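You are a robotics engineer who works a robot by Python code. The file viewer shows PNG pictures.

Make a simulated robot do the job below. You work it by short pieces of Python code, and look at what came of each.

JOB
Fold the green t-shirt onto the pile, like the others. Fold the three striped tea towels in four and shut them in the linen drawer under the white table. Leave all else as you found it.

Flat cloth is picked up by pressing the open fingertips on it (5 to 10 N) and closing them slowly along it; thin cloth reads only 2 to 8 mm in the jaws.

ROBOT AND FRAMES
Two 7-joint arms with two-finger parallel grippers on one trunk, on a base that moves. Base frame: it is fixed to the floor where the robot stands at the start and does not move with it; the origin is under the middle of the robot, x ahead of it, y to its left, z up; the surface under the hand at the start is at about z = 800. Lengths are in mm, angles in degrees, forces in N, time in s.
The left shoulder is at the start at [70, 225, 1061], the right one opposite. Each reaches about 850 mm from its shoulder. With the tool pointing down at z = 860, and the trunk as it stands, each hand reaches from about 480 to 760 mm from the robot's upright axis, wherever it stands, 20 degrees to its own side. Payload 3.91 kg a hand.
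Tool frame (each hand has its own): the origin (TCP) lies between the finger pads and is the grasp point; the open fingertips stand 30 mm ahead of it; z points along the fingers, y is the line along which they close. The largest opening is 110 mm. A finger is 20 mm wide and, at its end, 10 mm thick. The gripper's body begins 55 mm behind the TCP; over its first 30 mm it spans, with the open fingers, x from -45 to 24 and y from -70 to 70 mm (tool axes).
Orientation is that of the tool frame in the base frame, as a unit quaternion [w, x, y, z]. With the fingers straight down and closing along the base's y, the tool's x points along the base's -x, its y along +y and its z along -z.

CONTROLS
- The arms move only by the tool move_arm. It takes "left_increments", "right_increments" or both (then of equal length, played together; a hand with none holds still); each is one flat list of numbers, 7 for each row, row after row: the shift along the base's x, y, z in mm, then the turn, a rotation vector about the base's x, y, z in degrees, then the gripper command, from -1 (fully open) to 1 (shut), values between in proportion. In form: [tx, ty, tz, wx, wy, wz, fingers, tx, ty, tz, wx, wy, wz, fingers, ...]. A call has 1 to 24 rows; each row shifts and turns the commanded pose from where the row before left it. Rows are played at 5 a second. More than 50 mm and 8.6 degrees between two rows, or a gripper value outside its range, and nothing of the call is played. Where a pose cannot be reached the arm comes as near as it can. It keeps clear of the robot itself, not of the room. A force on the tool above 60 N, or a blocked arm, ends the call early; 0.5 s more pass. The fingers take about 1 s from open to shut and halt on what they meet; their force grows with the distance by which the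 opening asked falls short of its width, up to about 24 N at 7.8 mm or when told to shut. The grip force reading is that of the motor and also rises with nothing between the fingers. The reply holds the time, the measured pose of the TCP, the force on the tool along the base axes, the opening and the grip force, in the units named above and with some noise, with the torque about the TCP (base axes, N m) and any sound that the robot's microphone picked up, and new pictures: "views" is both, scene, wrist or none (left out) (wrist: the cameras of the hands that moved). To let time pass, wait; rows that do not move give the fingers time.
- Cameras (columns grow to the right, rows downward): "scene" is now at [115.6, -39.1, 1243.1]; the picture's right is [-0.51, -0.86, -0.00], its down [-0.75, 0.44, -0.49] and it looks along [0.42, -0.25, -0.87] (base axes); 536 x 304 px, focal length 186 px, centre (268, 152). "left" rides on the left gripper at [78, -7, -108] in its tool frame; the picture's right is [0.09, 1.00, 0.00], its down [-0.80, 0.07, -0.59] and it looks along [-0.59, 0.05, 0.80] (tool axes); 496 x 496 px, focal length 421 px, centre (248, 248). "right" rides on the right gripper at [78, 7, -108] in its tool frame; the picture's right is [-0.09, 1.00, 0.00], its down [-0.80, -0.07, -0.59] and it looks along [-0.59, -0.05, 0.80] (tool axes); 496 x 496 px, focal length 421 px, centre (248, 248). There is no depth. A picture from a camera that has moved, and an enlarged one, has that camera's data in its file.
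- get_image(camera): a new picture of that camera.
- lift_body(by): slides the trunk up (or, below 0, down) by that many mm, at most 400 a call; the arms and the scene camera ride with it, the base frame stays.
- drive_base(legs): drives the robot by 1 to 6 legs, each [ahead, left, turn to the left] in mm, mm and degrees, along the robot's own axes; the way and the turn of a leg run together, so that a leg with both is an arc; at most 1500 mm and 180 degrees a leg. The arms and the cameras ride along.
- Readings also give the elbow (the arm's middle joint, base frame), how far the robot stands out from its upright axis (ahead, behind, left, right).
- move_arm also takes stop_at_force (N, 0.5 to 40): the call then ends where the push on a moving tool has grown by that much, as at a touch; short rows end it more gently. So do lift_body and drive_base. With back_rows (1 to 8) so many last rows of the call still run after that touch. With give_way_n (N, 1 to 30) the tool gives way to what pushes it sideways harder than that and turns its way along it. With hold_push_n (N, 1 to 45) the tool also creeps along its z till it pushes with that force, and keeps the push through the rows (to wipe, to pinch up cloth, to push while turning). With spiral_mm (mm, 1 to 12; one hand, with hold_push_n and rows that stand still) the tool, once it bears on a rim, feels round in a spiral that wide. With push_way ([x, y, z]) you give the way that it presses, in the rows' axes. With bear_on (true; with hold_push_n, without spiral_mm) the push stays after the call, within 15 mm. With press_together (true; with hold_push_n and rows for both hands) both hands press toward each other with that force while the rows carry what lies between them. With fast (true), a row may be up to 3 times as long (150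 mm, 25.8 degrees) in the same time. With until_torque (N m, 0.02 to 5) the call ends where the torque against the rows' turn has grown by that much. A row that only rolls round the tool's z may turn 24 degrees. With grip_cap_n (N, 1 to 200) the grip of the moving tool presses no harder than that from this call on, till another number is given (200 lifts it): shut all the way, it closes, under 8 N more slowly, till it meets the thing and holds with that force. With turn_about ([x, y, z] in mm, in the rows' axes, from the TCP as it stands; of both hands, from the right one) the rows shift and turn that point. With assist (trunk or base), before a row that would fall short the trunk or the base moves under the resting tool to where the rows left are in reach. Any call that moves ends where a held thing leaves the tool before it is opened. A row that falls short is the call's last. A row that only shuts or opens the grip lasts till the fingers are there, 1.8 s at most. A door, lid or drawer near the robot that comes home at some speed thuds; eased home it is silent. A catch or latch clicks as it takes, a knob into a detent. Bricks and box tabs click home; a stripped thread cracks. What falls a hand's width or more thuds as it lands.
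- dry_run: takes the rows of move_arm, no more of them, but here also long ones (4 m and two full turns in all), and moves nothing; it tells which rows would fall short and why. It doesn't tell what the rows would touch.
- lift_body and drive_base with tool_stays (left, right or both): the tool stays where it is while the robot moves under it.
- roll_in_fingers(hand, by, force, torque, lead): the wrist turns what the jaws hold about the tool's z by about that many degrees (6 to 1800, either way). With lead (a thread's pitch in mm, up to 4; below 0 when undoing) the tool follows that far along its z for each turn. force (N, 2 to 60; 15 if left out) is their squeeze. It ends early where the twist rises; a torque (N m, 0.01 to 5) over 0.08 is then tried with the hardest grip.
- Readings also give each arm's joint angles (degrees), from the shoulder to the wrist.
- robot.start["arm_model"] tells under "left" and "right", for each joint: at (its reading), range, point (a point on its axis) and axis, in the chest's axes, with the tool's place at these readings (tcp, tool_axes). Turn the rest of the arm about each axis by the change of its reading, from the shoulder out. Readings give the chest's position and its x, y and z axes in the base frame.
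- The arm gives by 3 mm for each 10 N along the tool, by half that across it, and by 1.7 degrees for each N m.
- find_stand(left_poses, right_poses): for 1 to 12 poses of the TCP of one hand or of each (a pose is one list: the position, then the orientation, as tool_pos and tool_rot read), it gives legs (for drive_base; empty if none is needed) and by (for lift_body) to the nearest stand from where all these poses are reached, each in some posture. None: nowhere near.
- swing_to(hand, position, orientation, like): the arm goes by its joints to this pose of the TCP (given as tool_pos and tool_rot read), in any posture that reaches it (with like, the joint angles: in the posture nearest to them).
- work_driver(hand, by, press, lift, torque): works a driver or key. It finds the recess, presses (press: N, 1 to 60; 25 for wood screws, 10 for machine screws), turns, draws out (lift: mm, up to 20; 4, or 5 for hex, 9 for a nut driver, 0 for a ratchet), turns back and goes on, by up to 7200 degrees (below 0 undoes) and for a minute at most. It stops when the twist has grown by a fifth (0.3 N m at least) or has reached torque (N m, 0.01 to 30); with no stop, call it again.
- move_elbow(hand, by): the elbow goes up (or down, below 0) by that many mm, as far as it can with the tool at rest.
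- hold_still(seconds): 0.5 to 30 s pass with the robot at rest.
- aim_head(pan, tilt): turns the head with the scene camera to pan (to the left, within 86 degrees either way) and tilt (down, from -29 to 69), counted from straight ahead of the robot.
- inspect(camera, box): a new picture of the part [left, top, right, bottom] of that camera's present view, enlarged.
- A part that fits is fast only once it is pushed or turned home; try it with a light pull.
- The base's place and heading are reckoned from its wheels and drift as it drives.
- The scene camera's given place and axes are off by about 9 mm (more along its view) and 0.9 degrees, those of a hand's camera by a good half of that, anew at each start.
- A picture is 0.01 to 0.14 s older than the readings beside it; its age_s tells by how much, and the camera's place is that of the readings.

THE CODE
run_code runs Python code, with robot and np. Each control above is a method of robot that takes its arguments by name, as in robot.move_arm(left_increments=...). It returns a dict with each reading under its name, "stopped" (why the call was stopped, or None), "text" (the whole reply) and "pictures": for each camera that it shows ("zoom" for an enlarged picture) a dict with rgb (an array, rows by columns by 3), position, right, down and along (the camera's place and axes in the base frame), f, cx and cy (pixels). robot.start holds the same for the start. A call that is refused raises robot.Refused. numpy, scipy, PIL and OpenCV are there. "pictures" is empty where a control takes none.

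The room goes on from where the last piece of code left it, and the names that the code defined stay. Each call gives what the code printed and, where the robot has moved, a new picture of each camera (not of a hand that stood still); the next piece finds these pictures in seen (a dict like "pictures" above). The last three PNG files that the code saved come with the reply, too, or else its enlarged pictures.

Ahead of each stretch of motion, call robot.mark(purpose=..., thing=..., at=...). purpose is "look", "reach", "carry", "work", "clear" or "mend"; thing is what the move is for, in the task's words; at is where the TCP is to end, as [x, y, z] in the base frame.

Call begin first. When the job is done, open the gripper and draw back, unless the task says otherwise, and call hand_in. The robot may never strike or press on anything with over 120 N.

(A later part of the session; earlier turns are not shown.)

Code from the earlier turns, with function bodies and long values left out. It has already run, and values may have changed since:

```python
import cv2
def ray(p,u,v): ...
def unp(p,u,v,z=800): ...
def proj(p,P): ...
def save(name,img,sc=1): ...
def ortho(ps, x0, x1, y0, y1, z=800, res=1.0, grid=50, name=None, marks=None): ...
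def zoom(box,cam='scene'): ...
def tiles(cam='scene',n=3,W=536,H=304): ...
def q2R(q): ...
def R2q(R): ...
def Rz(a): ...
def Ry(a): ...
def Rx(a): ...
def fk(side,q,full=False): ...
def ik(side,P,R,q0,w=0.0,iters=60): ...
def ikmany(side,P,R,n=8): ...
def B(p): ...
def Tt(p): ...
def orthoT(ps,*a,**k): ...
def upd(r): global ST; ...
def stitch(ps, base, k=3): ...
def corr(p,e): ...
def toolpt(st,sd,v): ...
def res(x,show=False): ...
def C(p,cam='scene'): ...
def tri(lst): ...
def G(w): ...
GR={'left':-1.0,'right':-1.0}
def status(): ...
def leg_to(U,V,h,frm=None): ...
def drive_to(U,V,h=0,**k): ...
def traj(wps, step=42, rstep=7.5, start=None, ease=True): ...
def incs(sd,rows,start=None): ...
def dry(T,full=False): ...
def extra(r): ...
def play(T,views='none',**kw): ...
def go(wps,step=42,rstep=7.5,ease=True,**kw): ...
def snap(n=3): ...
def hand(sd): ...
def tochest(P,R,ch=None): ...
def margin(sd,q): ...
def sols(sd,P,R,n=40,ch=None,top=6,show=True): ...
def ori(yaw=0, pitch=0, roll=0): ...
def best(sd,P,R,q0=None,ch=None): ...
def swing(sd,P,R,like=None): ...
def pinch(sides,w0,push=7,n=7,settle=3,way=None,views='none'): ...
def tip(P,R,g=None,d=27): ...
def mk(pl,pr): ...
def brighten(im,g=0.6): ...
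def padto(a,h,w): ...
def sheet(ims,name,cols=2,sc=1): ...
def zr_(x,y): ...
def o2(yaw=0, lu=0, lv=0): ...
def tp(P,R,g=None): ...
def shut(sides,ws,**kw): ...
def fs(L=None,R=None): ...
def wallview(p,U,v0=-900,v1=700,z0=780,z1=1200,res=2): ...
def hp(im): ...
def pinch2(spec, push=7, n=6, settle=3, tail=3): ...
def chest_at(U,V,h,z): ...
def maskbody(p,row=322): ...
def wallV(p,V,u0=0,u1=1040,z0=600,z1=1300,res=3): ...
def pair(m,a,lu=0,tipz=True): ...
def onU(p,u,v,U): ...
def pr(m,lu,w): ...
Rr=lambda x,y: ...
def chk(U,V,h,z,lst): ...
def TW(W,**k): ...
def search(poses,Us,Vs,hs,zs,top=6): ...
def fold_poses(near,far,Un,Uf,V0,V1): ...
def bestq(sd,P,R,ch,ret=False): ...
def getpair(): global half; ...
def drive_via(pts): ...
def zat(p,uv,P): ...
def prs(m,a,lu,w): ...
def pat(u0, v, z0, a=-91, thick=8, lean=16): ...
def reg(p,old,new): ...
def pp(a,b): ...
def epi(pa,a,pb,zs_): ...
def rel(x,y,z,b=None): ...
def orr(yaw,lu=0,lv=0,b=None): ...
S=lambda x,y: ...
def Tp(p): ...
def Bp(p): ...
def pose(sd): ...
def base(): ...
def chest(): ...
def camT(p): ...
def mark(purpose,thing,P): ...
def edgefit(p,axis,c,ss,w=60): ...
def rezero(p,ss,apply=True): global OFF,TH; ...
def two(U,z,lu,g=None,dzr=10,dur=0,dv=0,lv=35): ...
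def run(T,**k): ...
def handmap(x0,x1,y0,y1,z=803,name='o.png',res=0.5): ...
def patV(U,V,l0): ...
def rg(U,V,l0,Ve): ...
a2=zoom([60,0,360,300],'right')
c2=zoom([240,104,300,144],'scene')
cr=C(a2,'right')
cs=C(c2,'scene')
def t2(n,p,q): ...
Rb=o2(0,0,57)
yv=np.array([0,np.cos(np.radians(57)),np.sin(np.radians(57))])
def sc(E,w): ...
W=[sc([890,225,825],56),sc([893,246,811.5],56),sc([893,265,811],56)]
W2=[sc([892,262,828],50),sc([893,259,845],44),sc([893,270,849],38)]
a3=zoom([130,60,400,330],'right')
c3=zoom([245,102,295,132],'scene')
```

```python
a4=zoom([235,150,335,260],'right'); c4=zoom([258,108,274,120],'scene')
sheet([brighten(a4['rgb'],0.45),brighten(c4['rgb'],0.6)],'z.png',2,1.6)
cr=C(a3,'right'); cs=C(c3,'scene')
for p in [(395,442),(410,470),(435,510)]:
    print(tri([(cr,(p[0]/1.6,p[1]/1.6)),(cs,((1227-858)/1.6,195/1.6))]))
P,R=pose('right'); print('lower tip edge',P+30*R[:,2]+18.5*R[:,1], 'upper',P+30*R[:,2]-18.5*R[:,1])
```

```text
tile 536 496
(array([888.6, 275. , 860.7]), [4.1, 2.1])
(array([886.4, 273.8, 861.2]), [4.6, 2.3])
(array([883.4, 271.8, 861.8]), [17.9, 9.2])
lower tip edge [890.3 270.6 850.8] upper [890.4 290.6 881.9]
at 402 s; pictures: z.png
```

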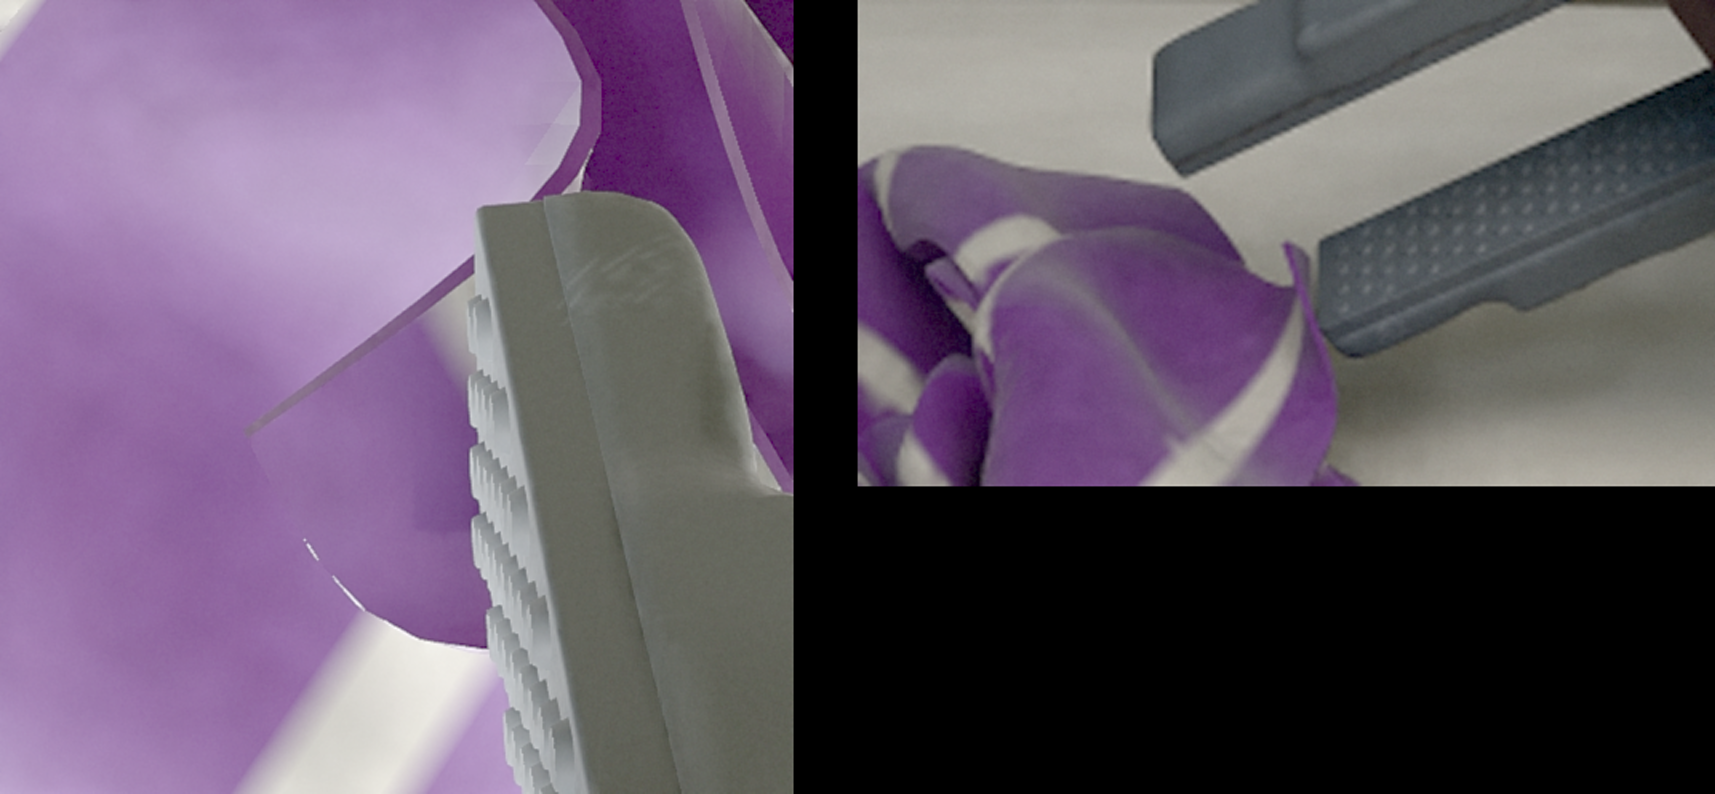

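```python
def sc2(E,w,lv,lu=0):
    R=o2(0,lu,lv); return tp(np.array(E,float)-R[:,1]*w/2,R,G(w))
W=[sc2([888,268,847],32,40,4),sc2([888,267,841],27,22,8),sc2([888,268,837],26,14,10)]
mark('reach','purple striped tea towel',W[-1][0])
run(traj({'right':W},step=20,rstep=7.5)); status()
a4=zoom([180,100,340,280],'right'); c4=zoom([254,106,278,124],'scene')
sheet([brighten(a4['rgb'],0.45),brighten(c4['rgb'],0.6)],'z.png',2,1.6)
```

```text
dry 7 rows: every row is in reach
>> right joints allow a turn about the tool's z of: [310.0, -160.0]
left P [820.  401.  943.9] z [ 0.21 -0.   -0.98] y [-0.42 -0.9  -0.09] w 33.6 gf 0.0 F [-1.7  0.9  1.3] q [ 106   24 -118   83  -63    6  -56]
right P [881.4 274.7 868.9] z [ 0.17  0.24 -0.96] y [ 0.04 -0.97 -0.23] w 25.3 gf 0.0 F [-0.4  0.1  0.7] q [  92    0 -124   48  -46   22  -31]
base [225.  265.7   0.4] chest z 1224.9 t 404.1 stopped None
tile 536 496
at 404 s; pictures: scene, right, z.png
```

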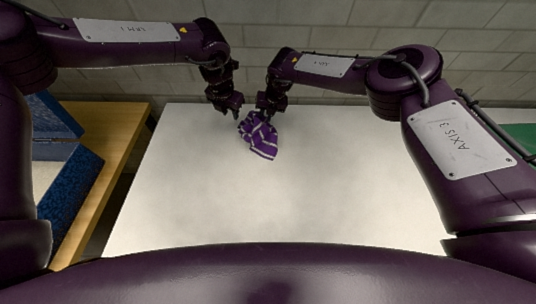

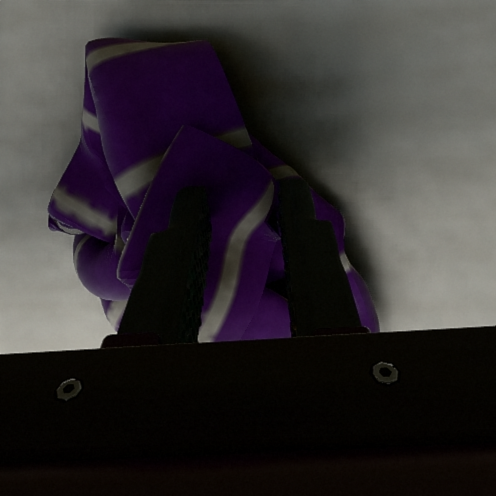

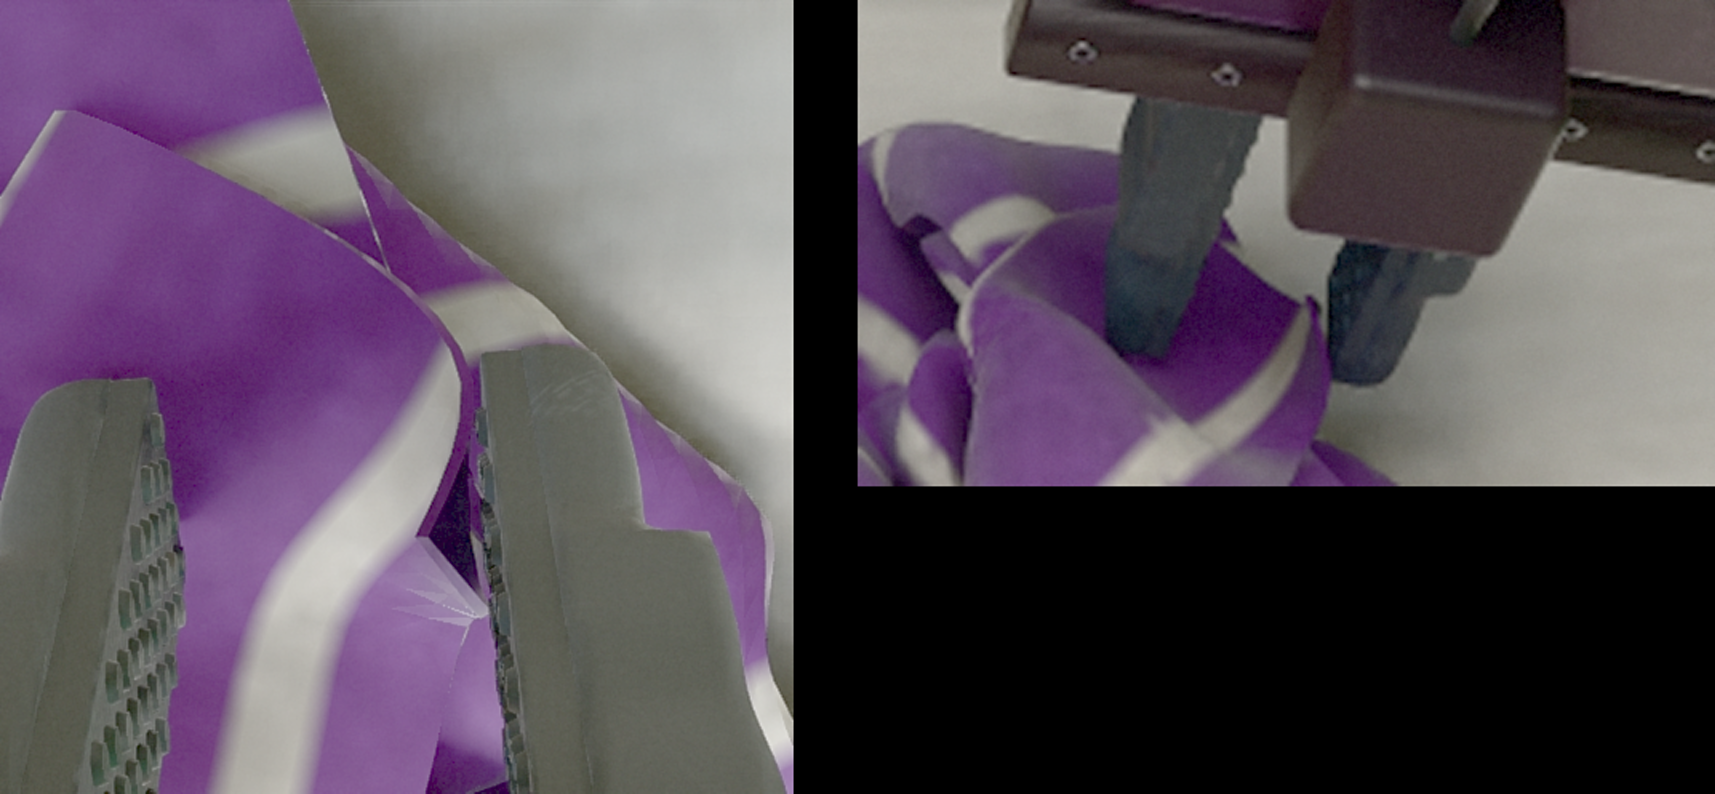

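```python
cr=C(a4,'right'); cs=C(c4,'scene')
Pc,e=tri([(cr,(420/1.6,537/1.6)),(cs,((1310-858)/1.6,297/1.6))]); print(Pc,e)
P,R=pose('right'); print('in tool',R.T@(Pc-P))
d=np.array([-3,0,-3.])/4
rows=[list(B(d))+[0,0,0,G(w)] for w in (19,12,5,0)]+[[0,0,0,0,0,0,1]]*3
r=upd(robot.move_arm(right_increments=[float(a) for q in rows for a in q],views='none')); GR['right']=1.0; status()
a4=zoom([180,100,340,280],'right'); c4=zoom([254,106,278,124],'scene')
sheet([brighten(a4['rgb'],0.45),brighten(c4['rgb'],0.6)],'z.png',2,1.6)
```

```text
[884.1 272.4 846.9] [0.4, 0.2]
in tool [-1.2  7.5 20.9]
left P [819.9 400.8 943.9] z [ 0.21 -0.   -0.98] y [-0.42 -0.9  -0.09] w 33.6 gf 0.1 F [-1.8  1.   1.3] q [ 106   24 -118   83  -63    6  -56]
right P [879.3 274.1 865.4] z [ 0.17  0.24 -0.96] y [ 0.05 -0.97 -0.23] w 1.6 gf 24.6 F [-0.7  0.6  0.3] q [  92    0 -124   48  -46   22  -31]
base [225.  265.7   0.4] chest z 1224.9 t 406.2 stopped None
tile 536 496
at 406 s; pictures: scene, right, z.png
```

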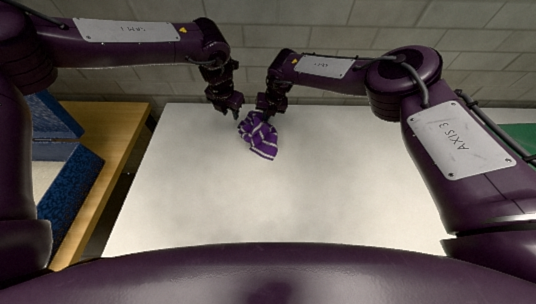

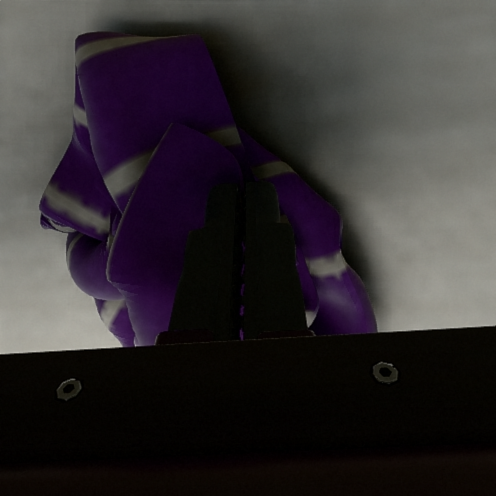

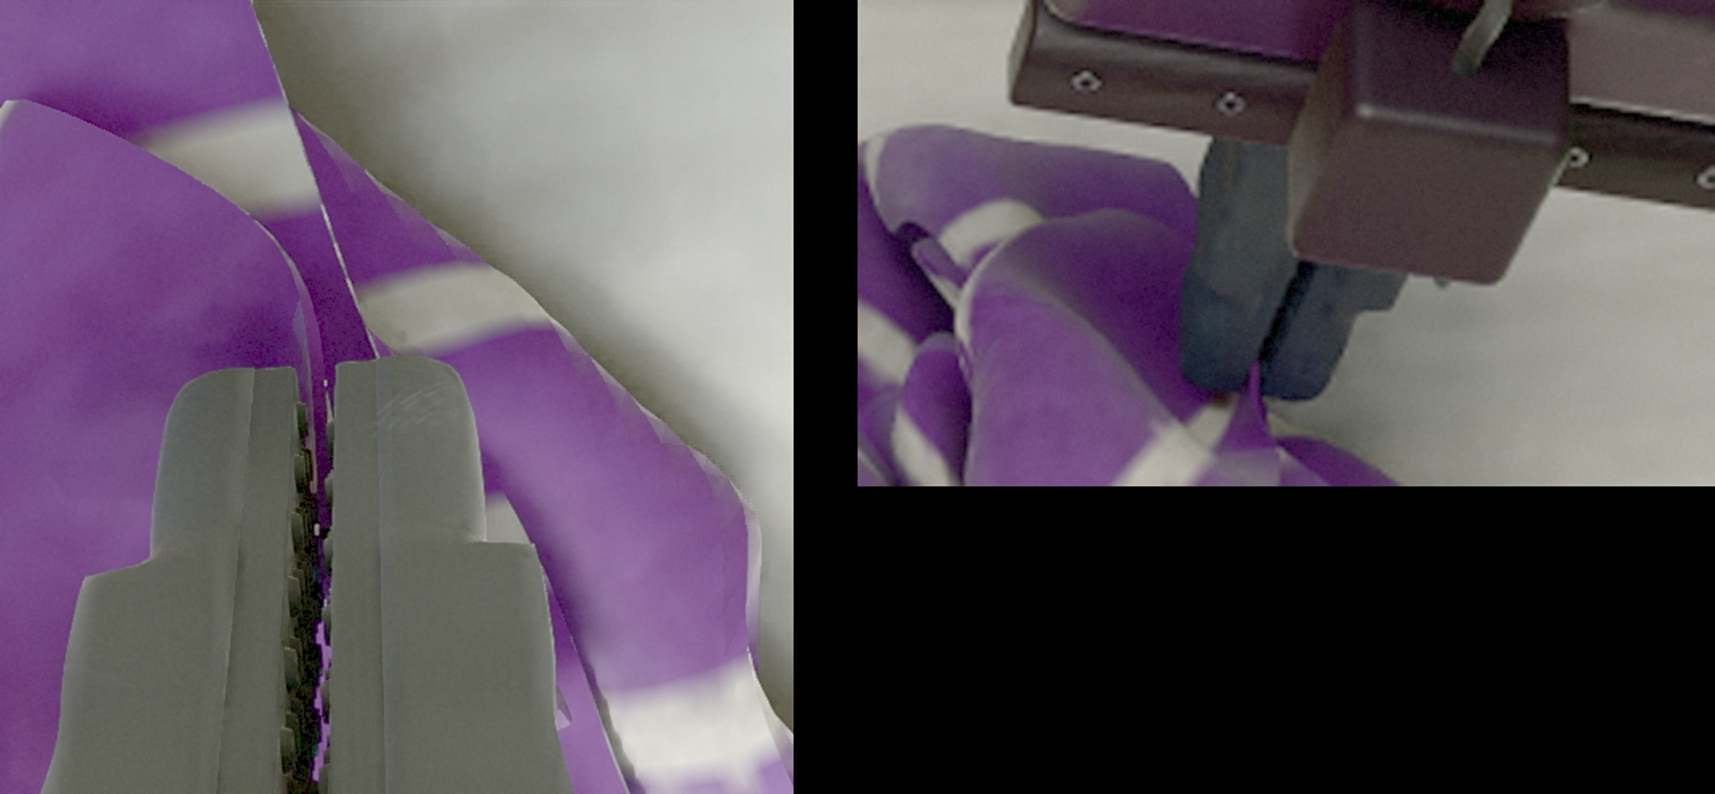

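```python
W=[tp([880,278,890],o2(8,12,16)),tp([872,268,970],o2(25,16,20)),tp([850,250,1050],o2(45,20,24))]
mark('work','purple striped tea towel',W[-1][0])
run(traj({'right':W},step=30,rstep=7.5)); status()
a4=zoom([150,0,496,346],'left'); c4=zoom([215,70,320,170],'scene')
sheet([brighten(a4['rgb'],0.6),cv2.resize(brighten(c4['rgb'],0.6),None,fx=1.63,fy=1.63)],'z.png',2,1.2)
```

```text
dry 9 rows: every row is in reach
>> right joints allow a turn about the tool's z of: [260.0, -120.0]
left P [820.  400.3 944. ] z [ 0.21 -0.   -0.98] y [-0.42 -0.9  -0.09] w 33.6 gf 0.0 F [-1.3  0.5 -0.7] q [ 106   23 -118   83  -63    6  -56]
right P [ 840.6  237.4 1076.2] z [ 0.31  0.41 -0.86] y [ 0.76 -0.65 -0.03] w 1.6 gf 24.0 F [-0.2  0.1  0.8] q [ 123   25 -124   89  -38   21  -64]
base [225.  265.7   0.4] chest z 1224.7 t 409.0 stopped None
tile 874 496
at 409 s; pictures: scene, right
```

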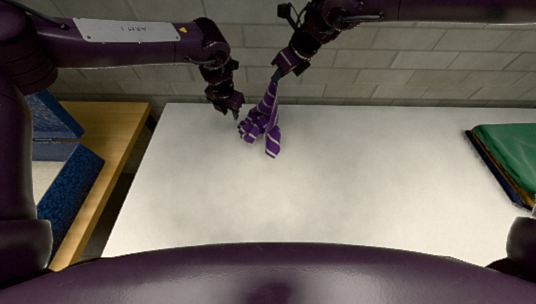

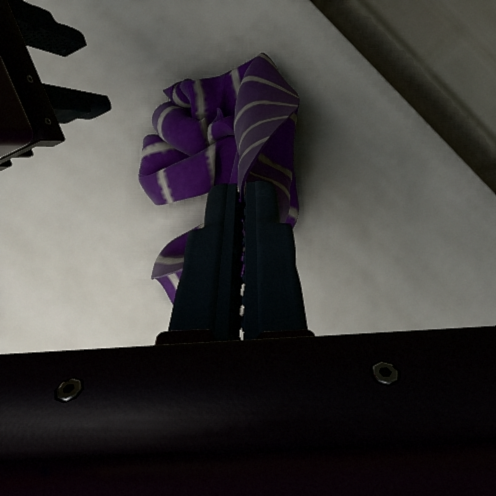

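```python
a4=zoom([170,0,400,230],'left'); c4=zoom([222,100,292,145],'scene'); b4=zoom([130,40,310,220],'right')
sheet([brighten(a4['rgb'],0.6),brighten(b4['rgb'],0.5)],'za.png',2,1.5)
save('zb.png',cv2.resize(brighten(c4['rgb'],0.6),None,fx=2.5,fy=2.5))
```

```text
tile 496 496
at 409 s; pictures: za.png, zb.png
```

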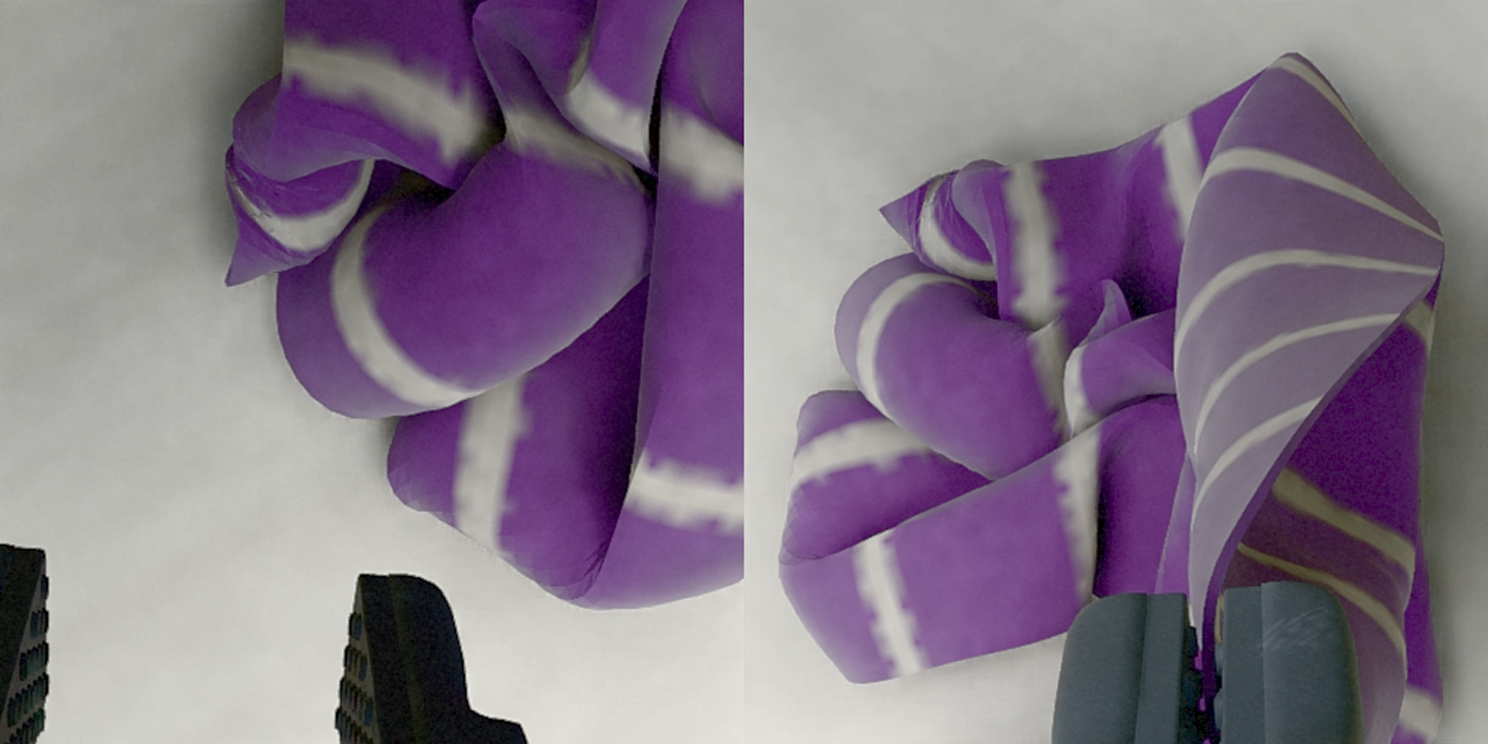

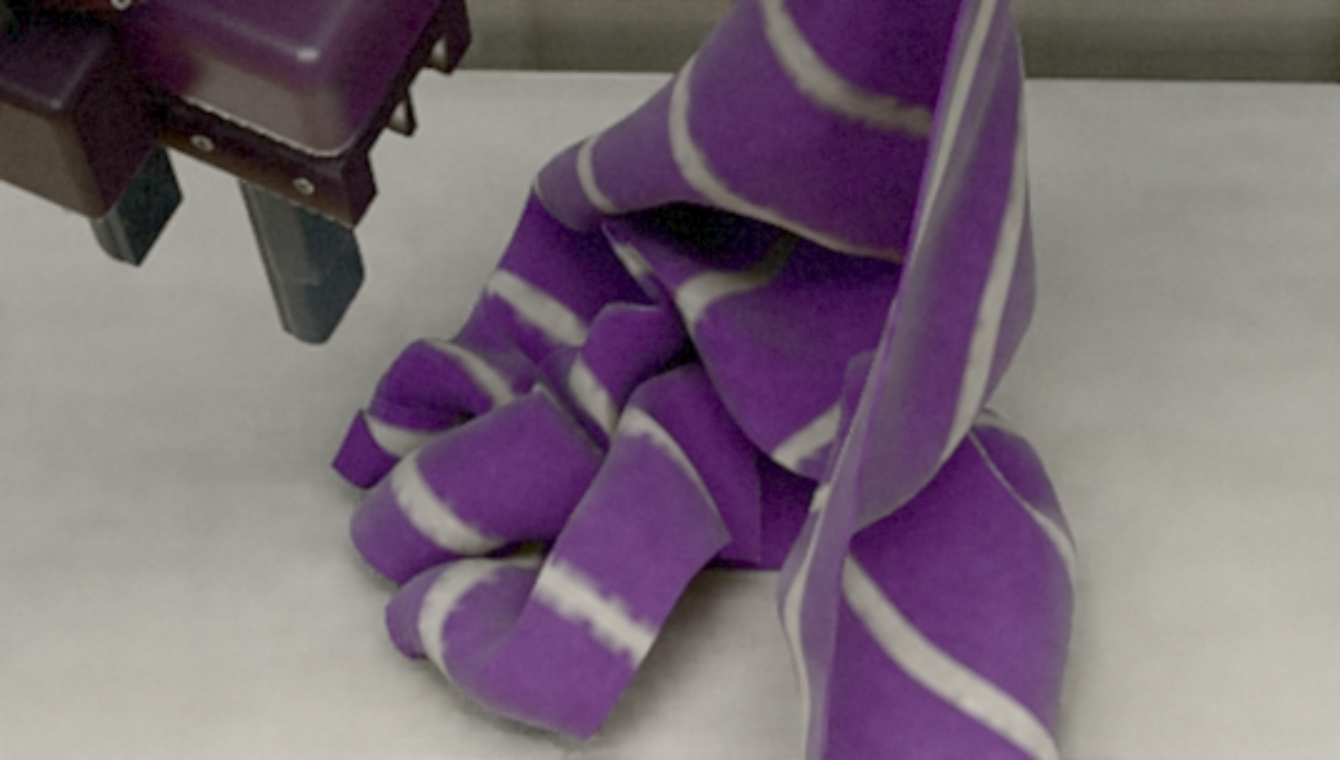

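```python
c5=zoom([215,72,345,165],'scene'); c6=zoom([245,120,305,162],'scene'); b5=zoom([120,180,280,340],'right')
save('za.png',cv2.resize(brighten(c5['rgb'],0.6),None,fx=2.8,fy=2.8))
sheet([brighten(c6['rgb'],0.6),brighten(b5['rgb'],0.5)],'zb.png',2,1.6)
```

```text
tile 536 496
at 409 s; pictures: za.png, zb.png
```

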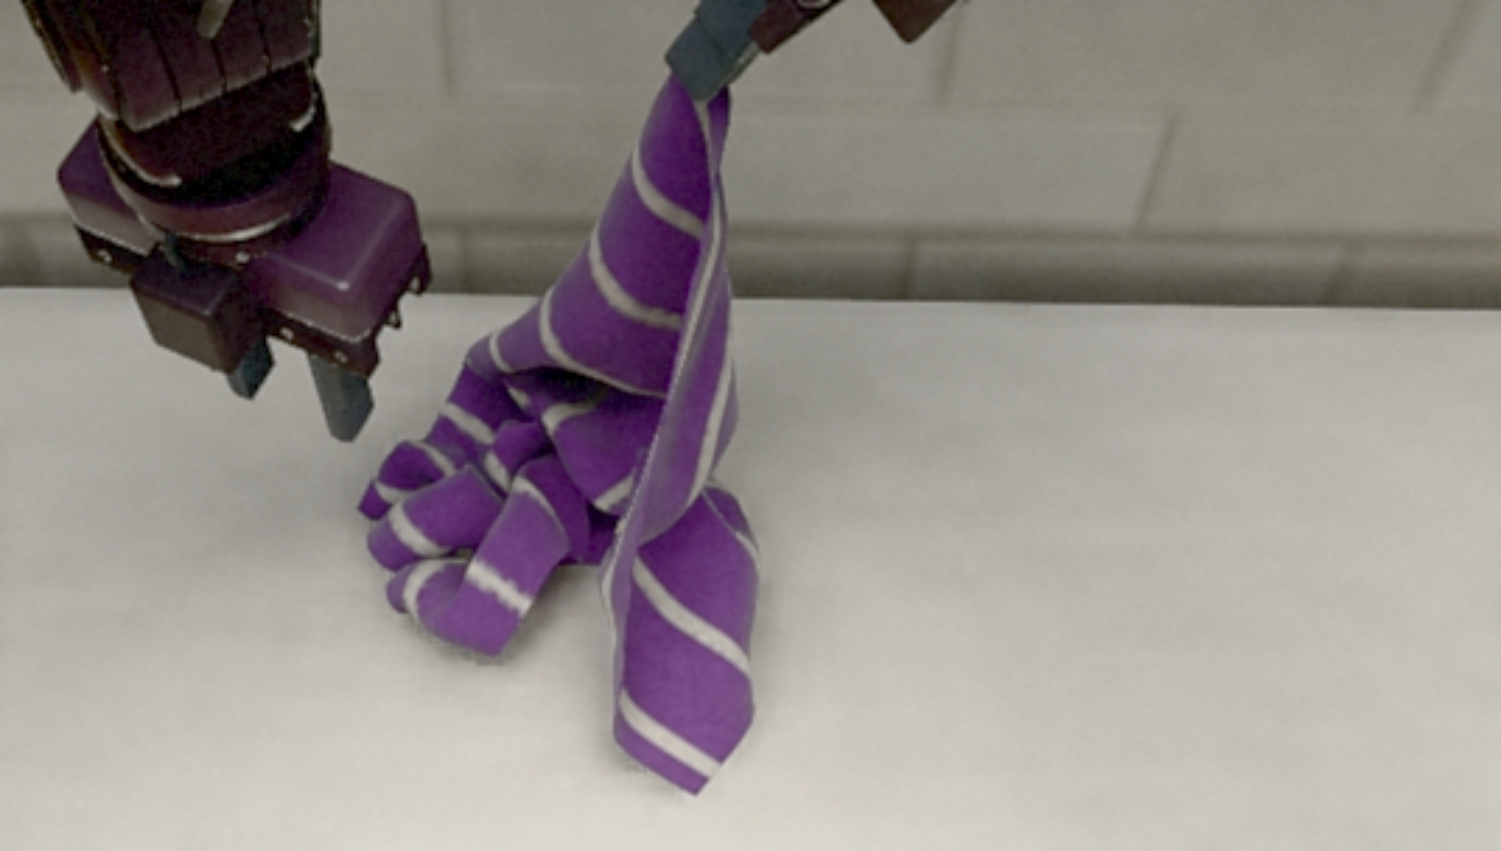

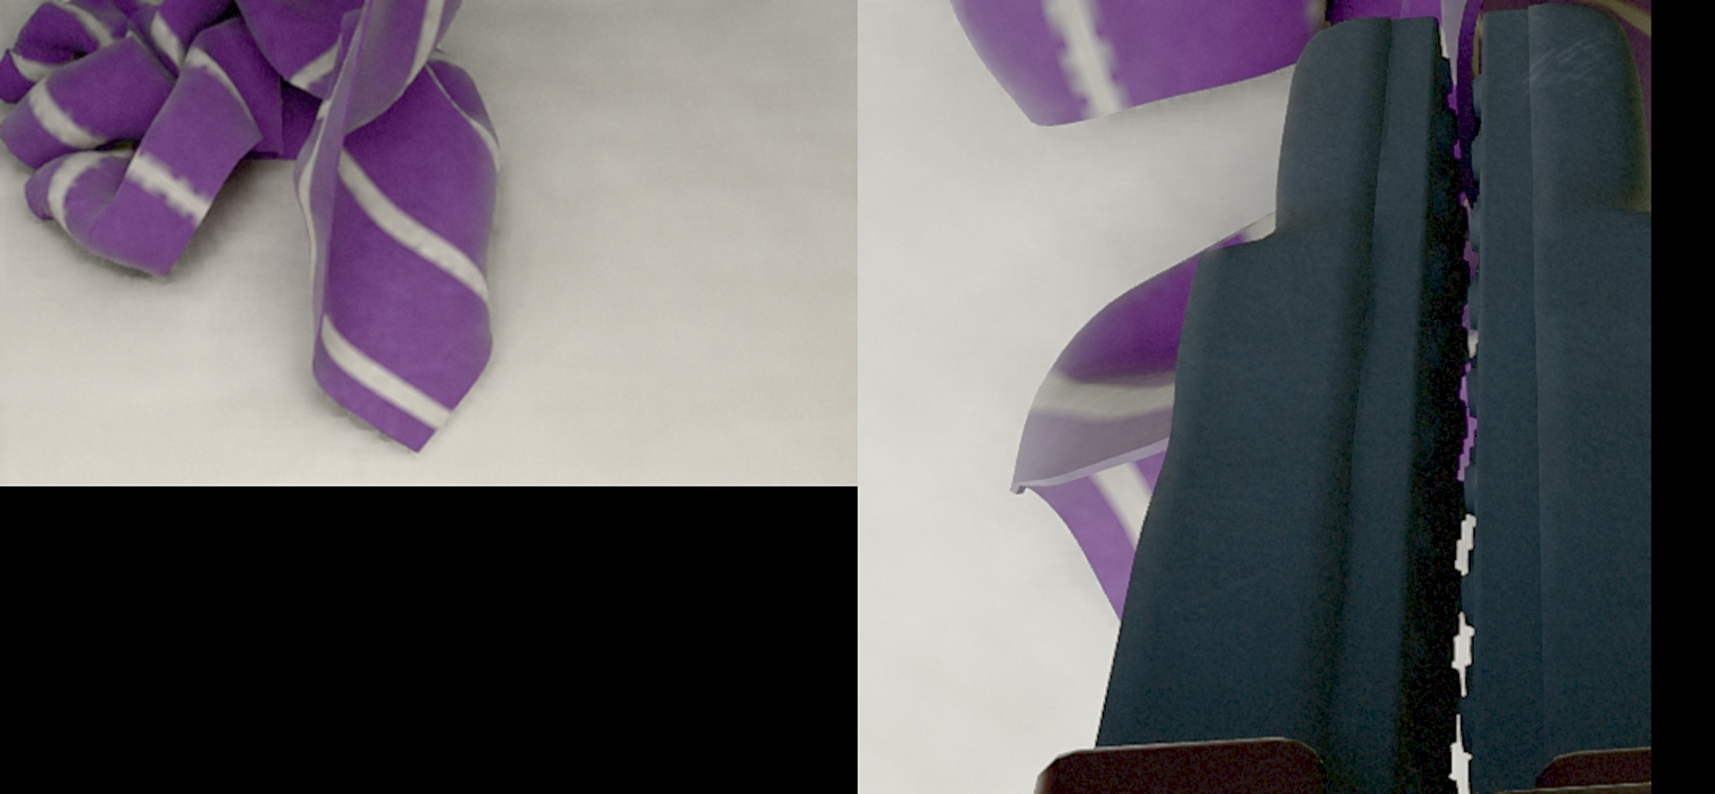

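```python
cs=C(c5,'scene'); cr4=C(b4,'right'); cr5=C(b5,'right'); cs6=C(c6,'scene')
def tt(n,p,q):
    P,e=tri([(cr4,((p[0]-744)/1.5,p[1]/1.5)),(cs,(q[0]/2.8,q[1]/2.8))]); print(n,P,e); return P
pts=[tt('X',(879,209),(358,510)),tt('s9',(945,178),(376,482)),tt('s8',(1025,166),(418,443)),tt('s7',(1178,122),(445,405)),tt('s6',(1288,56),(467,367))]
A_=unp(cs6,419/1.6,453/1.6,801); K_=unp(cs6,314/1.6,372/1.6,801); print('A',A_,'K',K_)
print(tri([(cr5,((1013-858)/1.6,488/1.6)),(cs6,(314/1.6,372/1.6))]))
P,R=pose('right'); Bt=P+30*R[:,2]; print(Bt,np.linalg.norm(Bt-K_),np.linalg.norm(A_-K_))
for q in [(441,420),(488,292),(497,155)]: print([unp(cs6,q[0]/1.6,q[1]/1.6,z).round() for z in (801,815,830)])
print('D',tt('D',(852,683),(494,655)))
```

```text
X [856.2 395.6 811.2] [1.1, 0.3]
s9 [871.4 388.7 813. ] [1.5, 0.4]
s8 [884.5 370.9 826.2] [7.9, 1.9]
s7 [915.6 359.1 816.8] [0.3, 0.1]
s6 [941.9 351.2 815.7] [2.5, 0.6]
A [712.6 243.1 801. ] K [743.7 277.8 801. ]
(array([727.4, 278.3, 826.7]), [2.1, 1.2])
[ 849.9  249.8 1050.5] 272.62606595985983 46.60437326795407
[array([725., 236., 801.]), array([717., 236., 815.]), array([708., 237., 830.])]
[array([777., 218., 801.]), array([767., 220., 815.]), array([757., 221., 830.])]
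[array([837., 213., 801.]), array([826., 215., 815.]), array([814., 216., 830.])]
D [776.2 328.1 811. ] [4.8, 1.4]
D [776.2 328.1 811. ]
at 409 s; pictures: none, as the robot has not moved
```

```python
Ra=o2(48,8,-8)
WL=[tp([745,345,905],o2(15,12,-8),G(33)),tp([720,255,848],Ra,G(32))]
WR=[tp([858,252,1035],o2(15,14,36)),tp([865,255,1018],o2(-10,10,44))]
mark('reach','purple striped tea towel',WL[-1][0])
run(traj({'left':WL,'right':WR},step=32,rstep=7.8)); status()
hl=hand('left'); a4=zoom([120,0,380,260],'left'); c6=zoom([245,125,305,167],'scene')
sheet([brighten(a4['rgb'],0.7),brighten(c6['rgb'],0.6)],'zb.png',2,1.6)
```

```text
dry 11 rows: every row is in reach
>> left joints allow a turn about the tool's z of: [230.0, -150.0] | right joints allow a turn about the tool's z of: [230.0, -180.0]
left P [715.7 258.7 877.2] z [ 0.14 -0.14 -0.98] y [ 0.73 -0.66  0.19] w 33.6 gf 0.1 F [-0.1  0.7  1.1] q [  89   16 -104   90  -65   -7   31]
right P [ 861.8  233.6 1038.8] z [ 0.13  0.69 -0.71] y [-0.05 -0.71 -0.7 ] w 1.6 gf 23.4 F [-0.9  0.6 -0.1] q [ 102   32 -109   75  -37   34  -22]
base [225.  265.7   0.4] chest z 1224.7 t 412.4 stopped None
tile 536 496
at 413 s; pictures: scene, right, left, zb.png
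```

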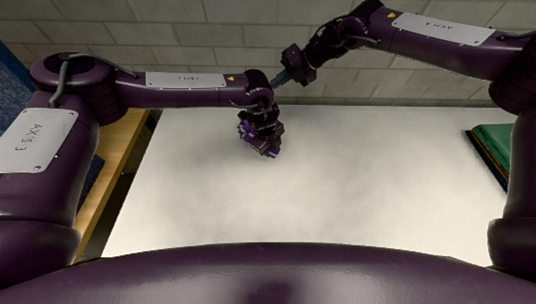

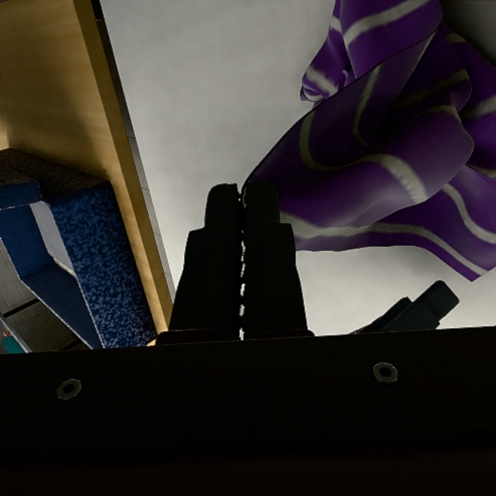

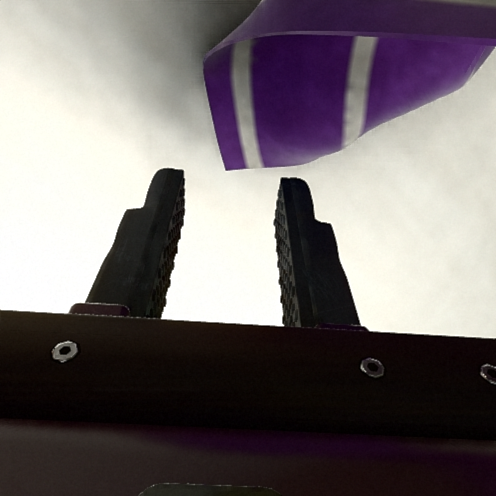

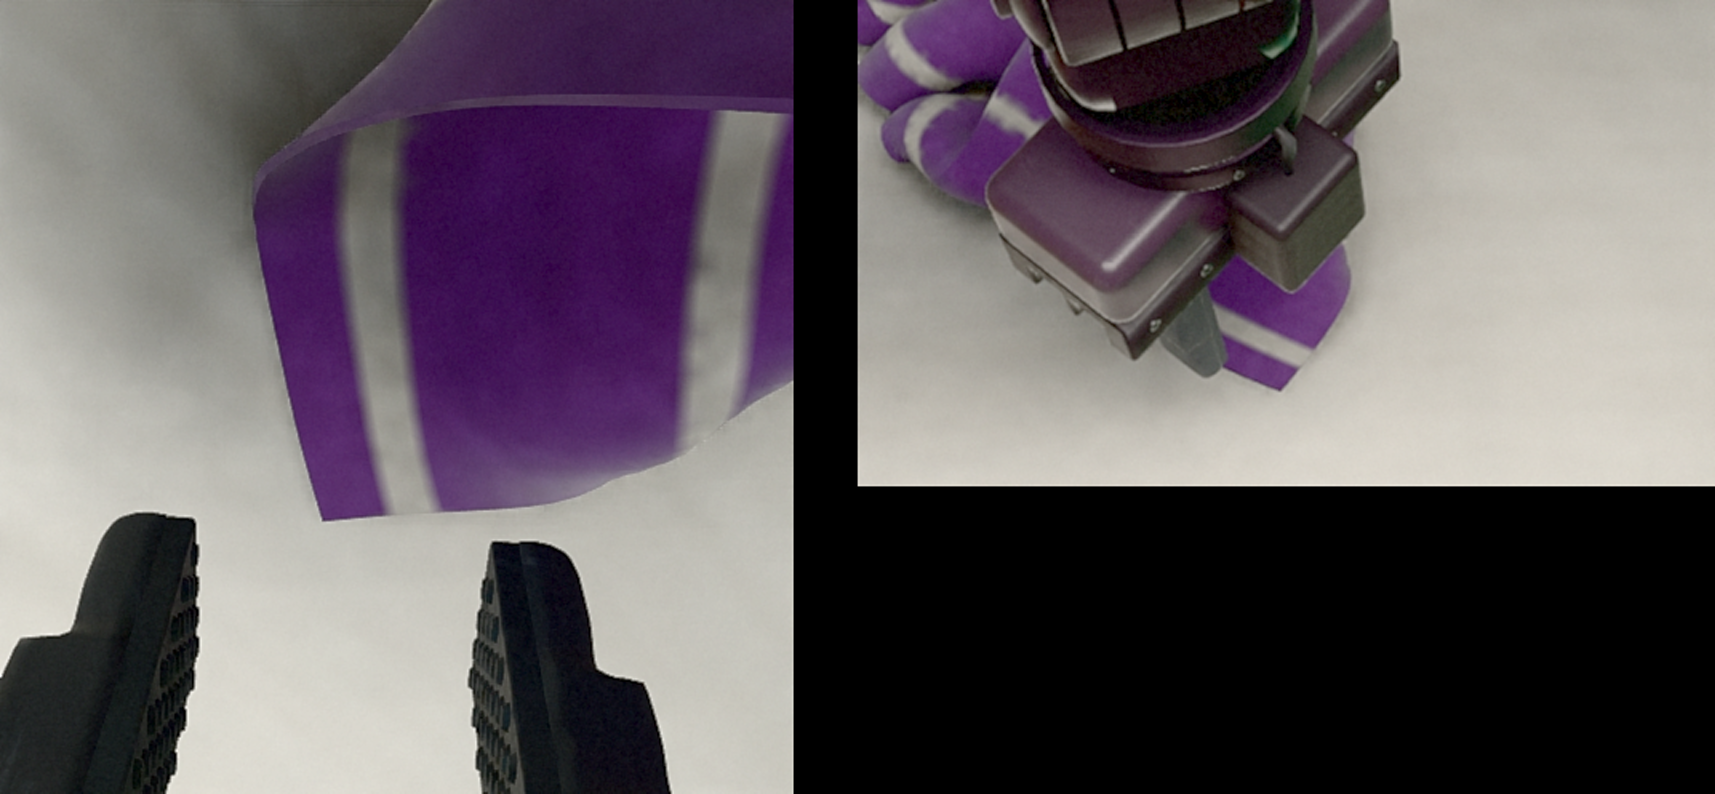

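```python
cl=C(a4,'left'); cs6=C(c6,'scene')
print(tri([(cl,(323/1.6,520/1.6)),(cs6,((1281-858)/1.6,390/1.6))]))
A_=unp(cl,323/1.6,520/1.6,801); E_=unp(cl,256/1.6,230/1.6,801); print(A_,E_)
e=(E_-A_)/np.linalg.norm(E_-A_); n=np.array([e[1],-e[0],0]); yaw=np.degrees(np.arctan2(e[1],e[0])); print(yaw)
cen=A_+13*e+11*n; cen[2]=803
Ra=o2(yaw,4*n[0],4*n[1])
wl=tp(cen,Ra,G(32))
mark('reach','purple striped tea towel',wl[0])
run(traj({'left':[tp(cen+[0,0,14],Ra,G(32)),wl]},step=14))
r=pinch2({'left':(32,11*n)},push=6,n=5); status()
a4=zoom([150,60,350,260],'left'); save('zb.png',brighten(a4['rgb'],0.6))
```

```text
(array([715. , 241.2, 800. ]), [0.4, 0.2])
[715.1 241.8 801. ] [735.9 281.7 801. ]
62.52695128584575
dry 5 rows: every row is in reach
>> left joints allow a turn about the tool's z of: [240.0, -140.0]
>> left joints allow a turn about the tool's z of: [240.0, -140.0]
left P [739.5 243.8 831.1] z [ 0.06 -0.04 -1.  ] y [ 0.88 -0.46  0.07] w 6.1 gf 3.0 F [-0.1  2.   5.2] q [  83    4 -105   69  -69   -4   38]
right P [ 861.4  233.6 1038.7] z [ 0.13  0.69 -0.71] y [-0.05 -0.71 -0.7 ] w 1.6 gf 24.1 F [-0.2  1.   0.7] q [ 102   32 -109   75  -37   34  -22]
base [225.  265.7   0.4] chest z 1224.7 t 416.3 stopped None
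at 416 s; pictures: scene, left, zb.png
```

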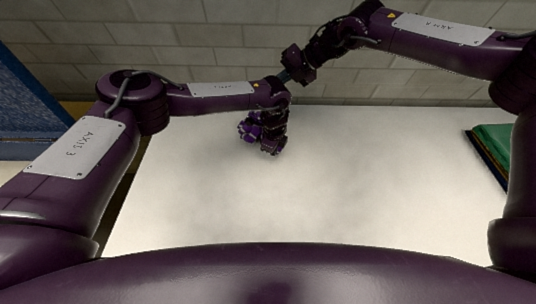

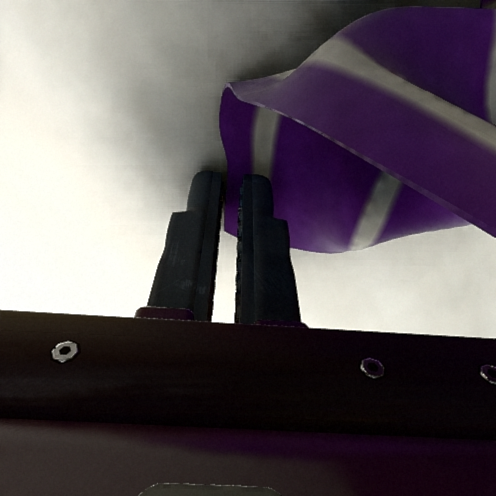

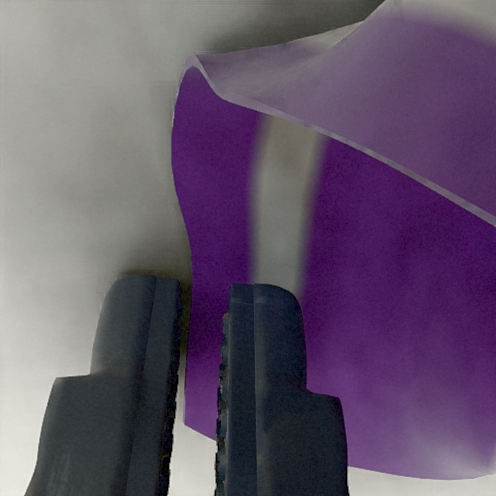

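```python
q=robot.get_image(camera='left'); print({k:v for k,v in q.items() if k not in('pictures','text')})
a4=zoom([195,160,275,260],'left'); b4=zoom([400,230,496,330],'right')
sheet([brighten(a4['rgb'],0.5),brighten(b4['rgb'],0.5)],'zb.png',2,1.6)
```

```text
{'stopped': None, 'taken': ''}
tile 496 496
at 416 s; pictures: zb.png
```

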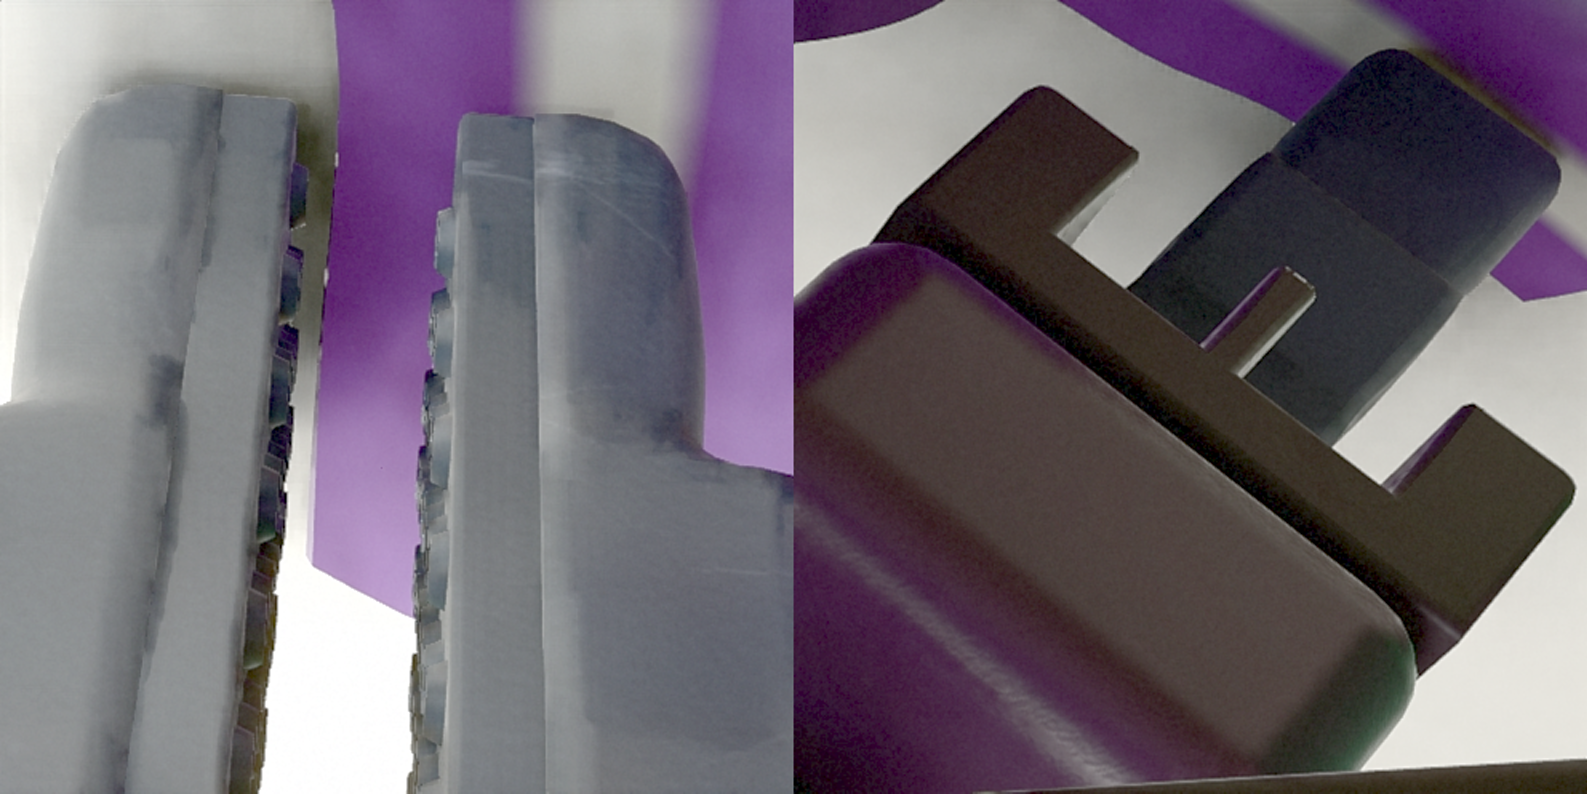

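```python
r=upd(robot.move_arm(left_increments=[0,0,0,0,0,0,1]*3,views='none')); status()
a4=zoom([175,120,305,270],'left'); b4=zoom([400,230,496,330],'right')
sheet([brighten(a4['rgb'],0.5),brighten(b4['rgb'],0.5)],'zb.png',2,1.6)
```

```text
left P [739.5 243.8 831.1] z [ 0.06 -0.04 -1.  ] y [ 0.88 -0.46  0.07] w 6.1 gf 3.3 F [0.1 1.9 5.2] q [  83    4 -105   69  -69   -4   38]
right P [ 861.3  233.6 1038.9] z [ 0.13  0.69 -0.71] y [-0.05 -0.71 -0.7 ] w 1.6 gf 23.6 F [-0.2  0.9  0.6] q [ 102   32 -109   75  -37   34  -22]
base [225.  265.7   0.4] chest z 1224.7 t 417.0 stopped None
tile 496 496
at 417 s; pictures: scene, zb.png
```

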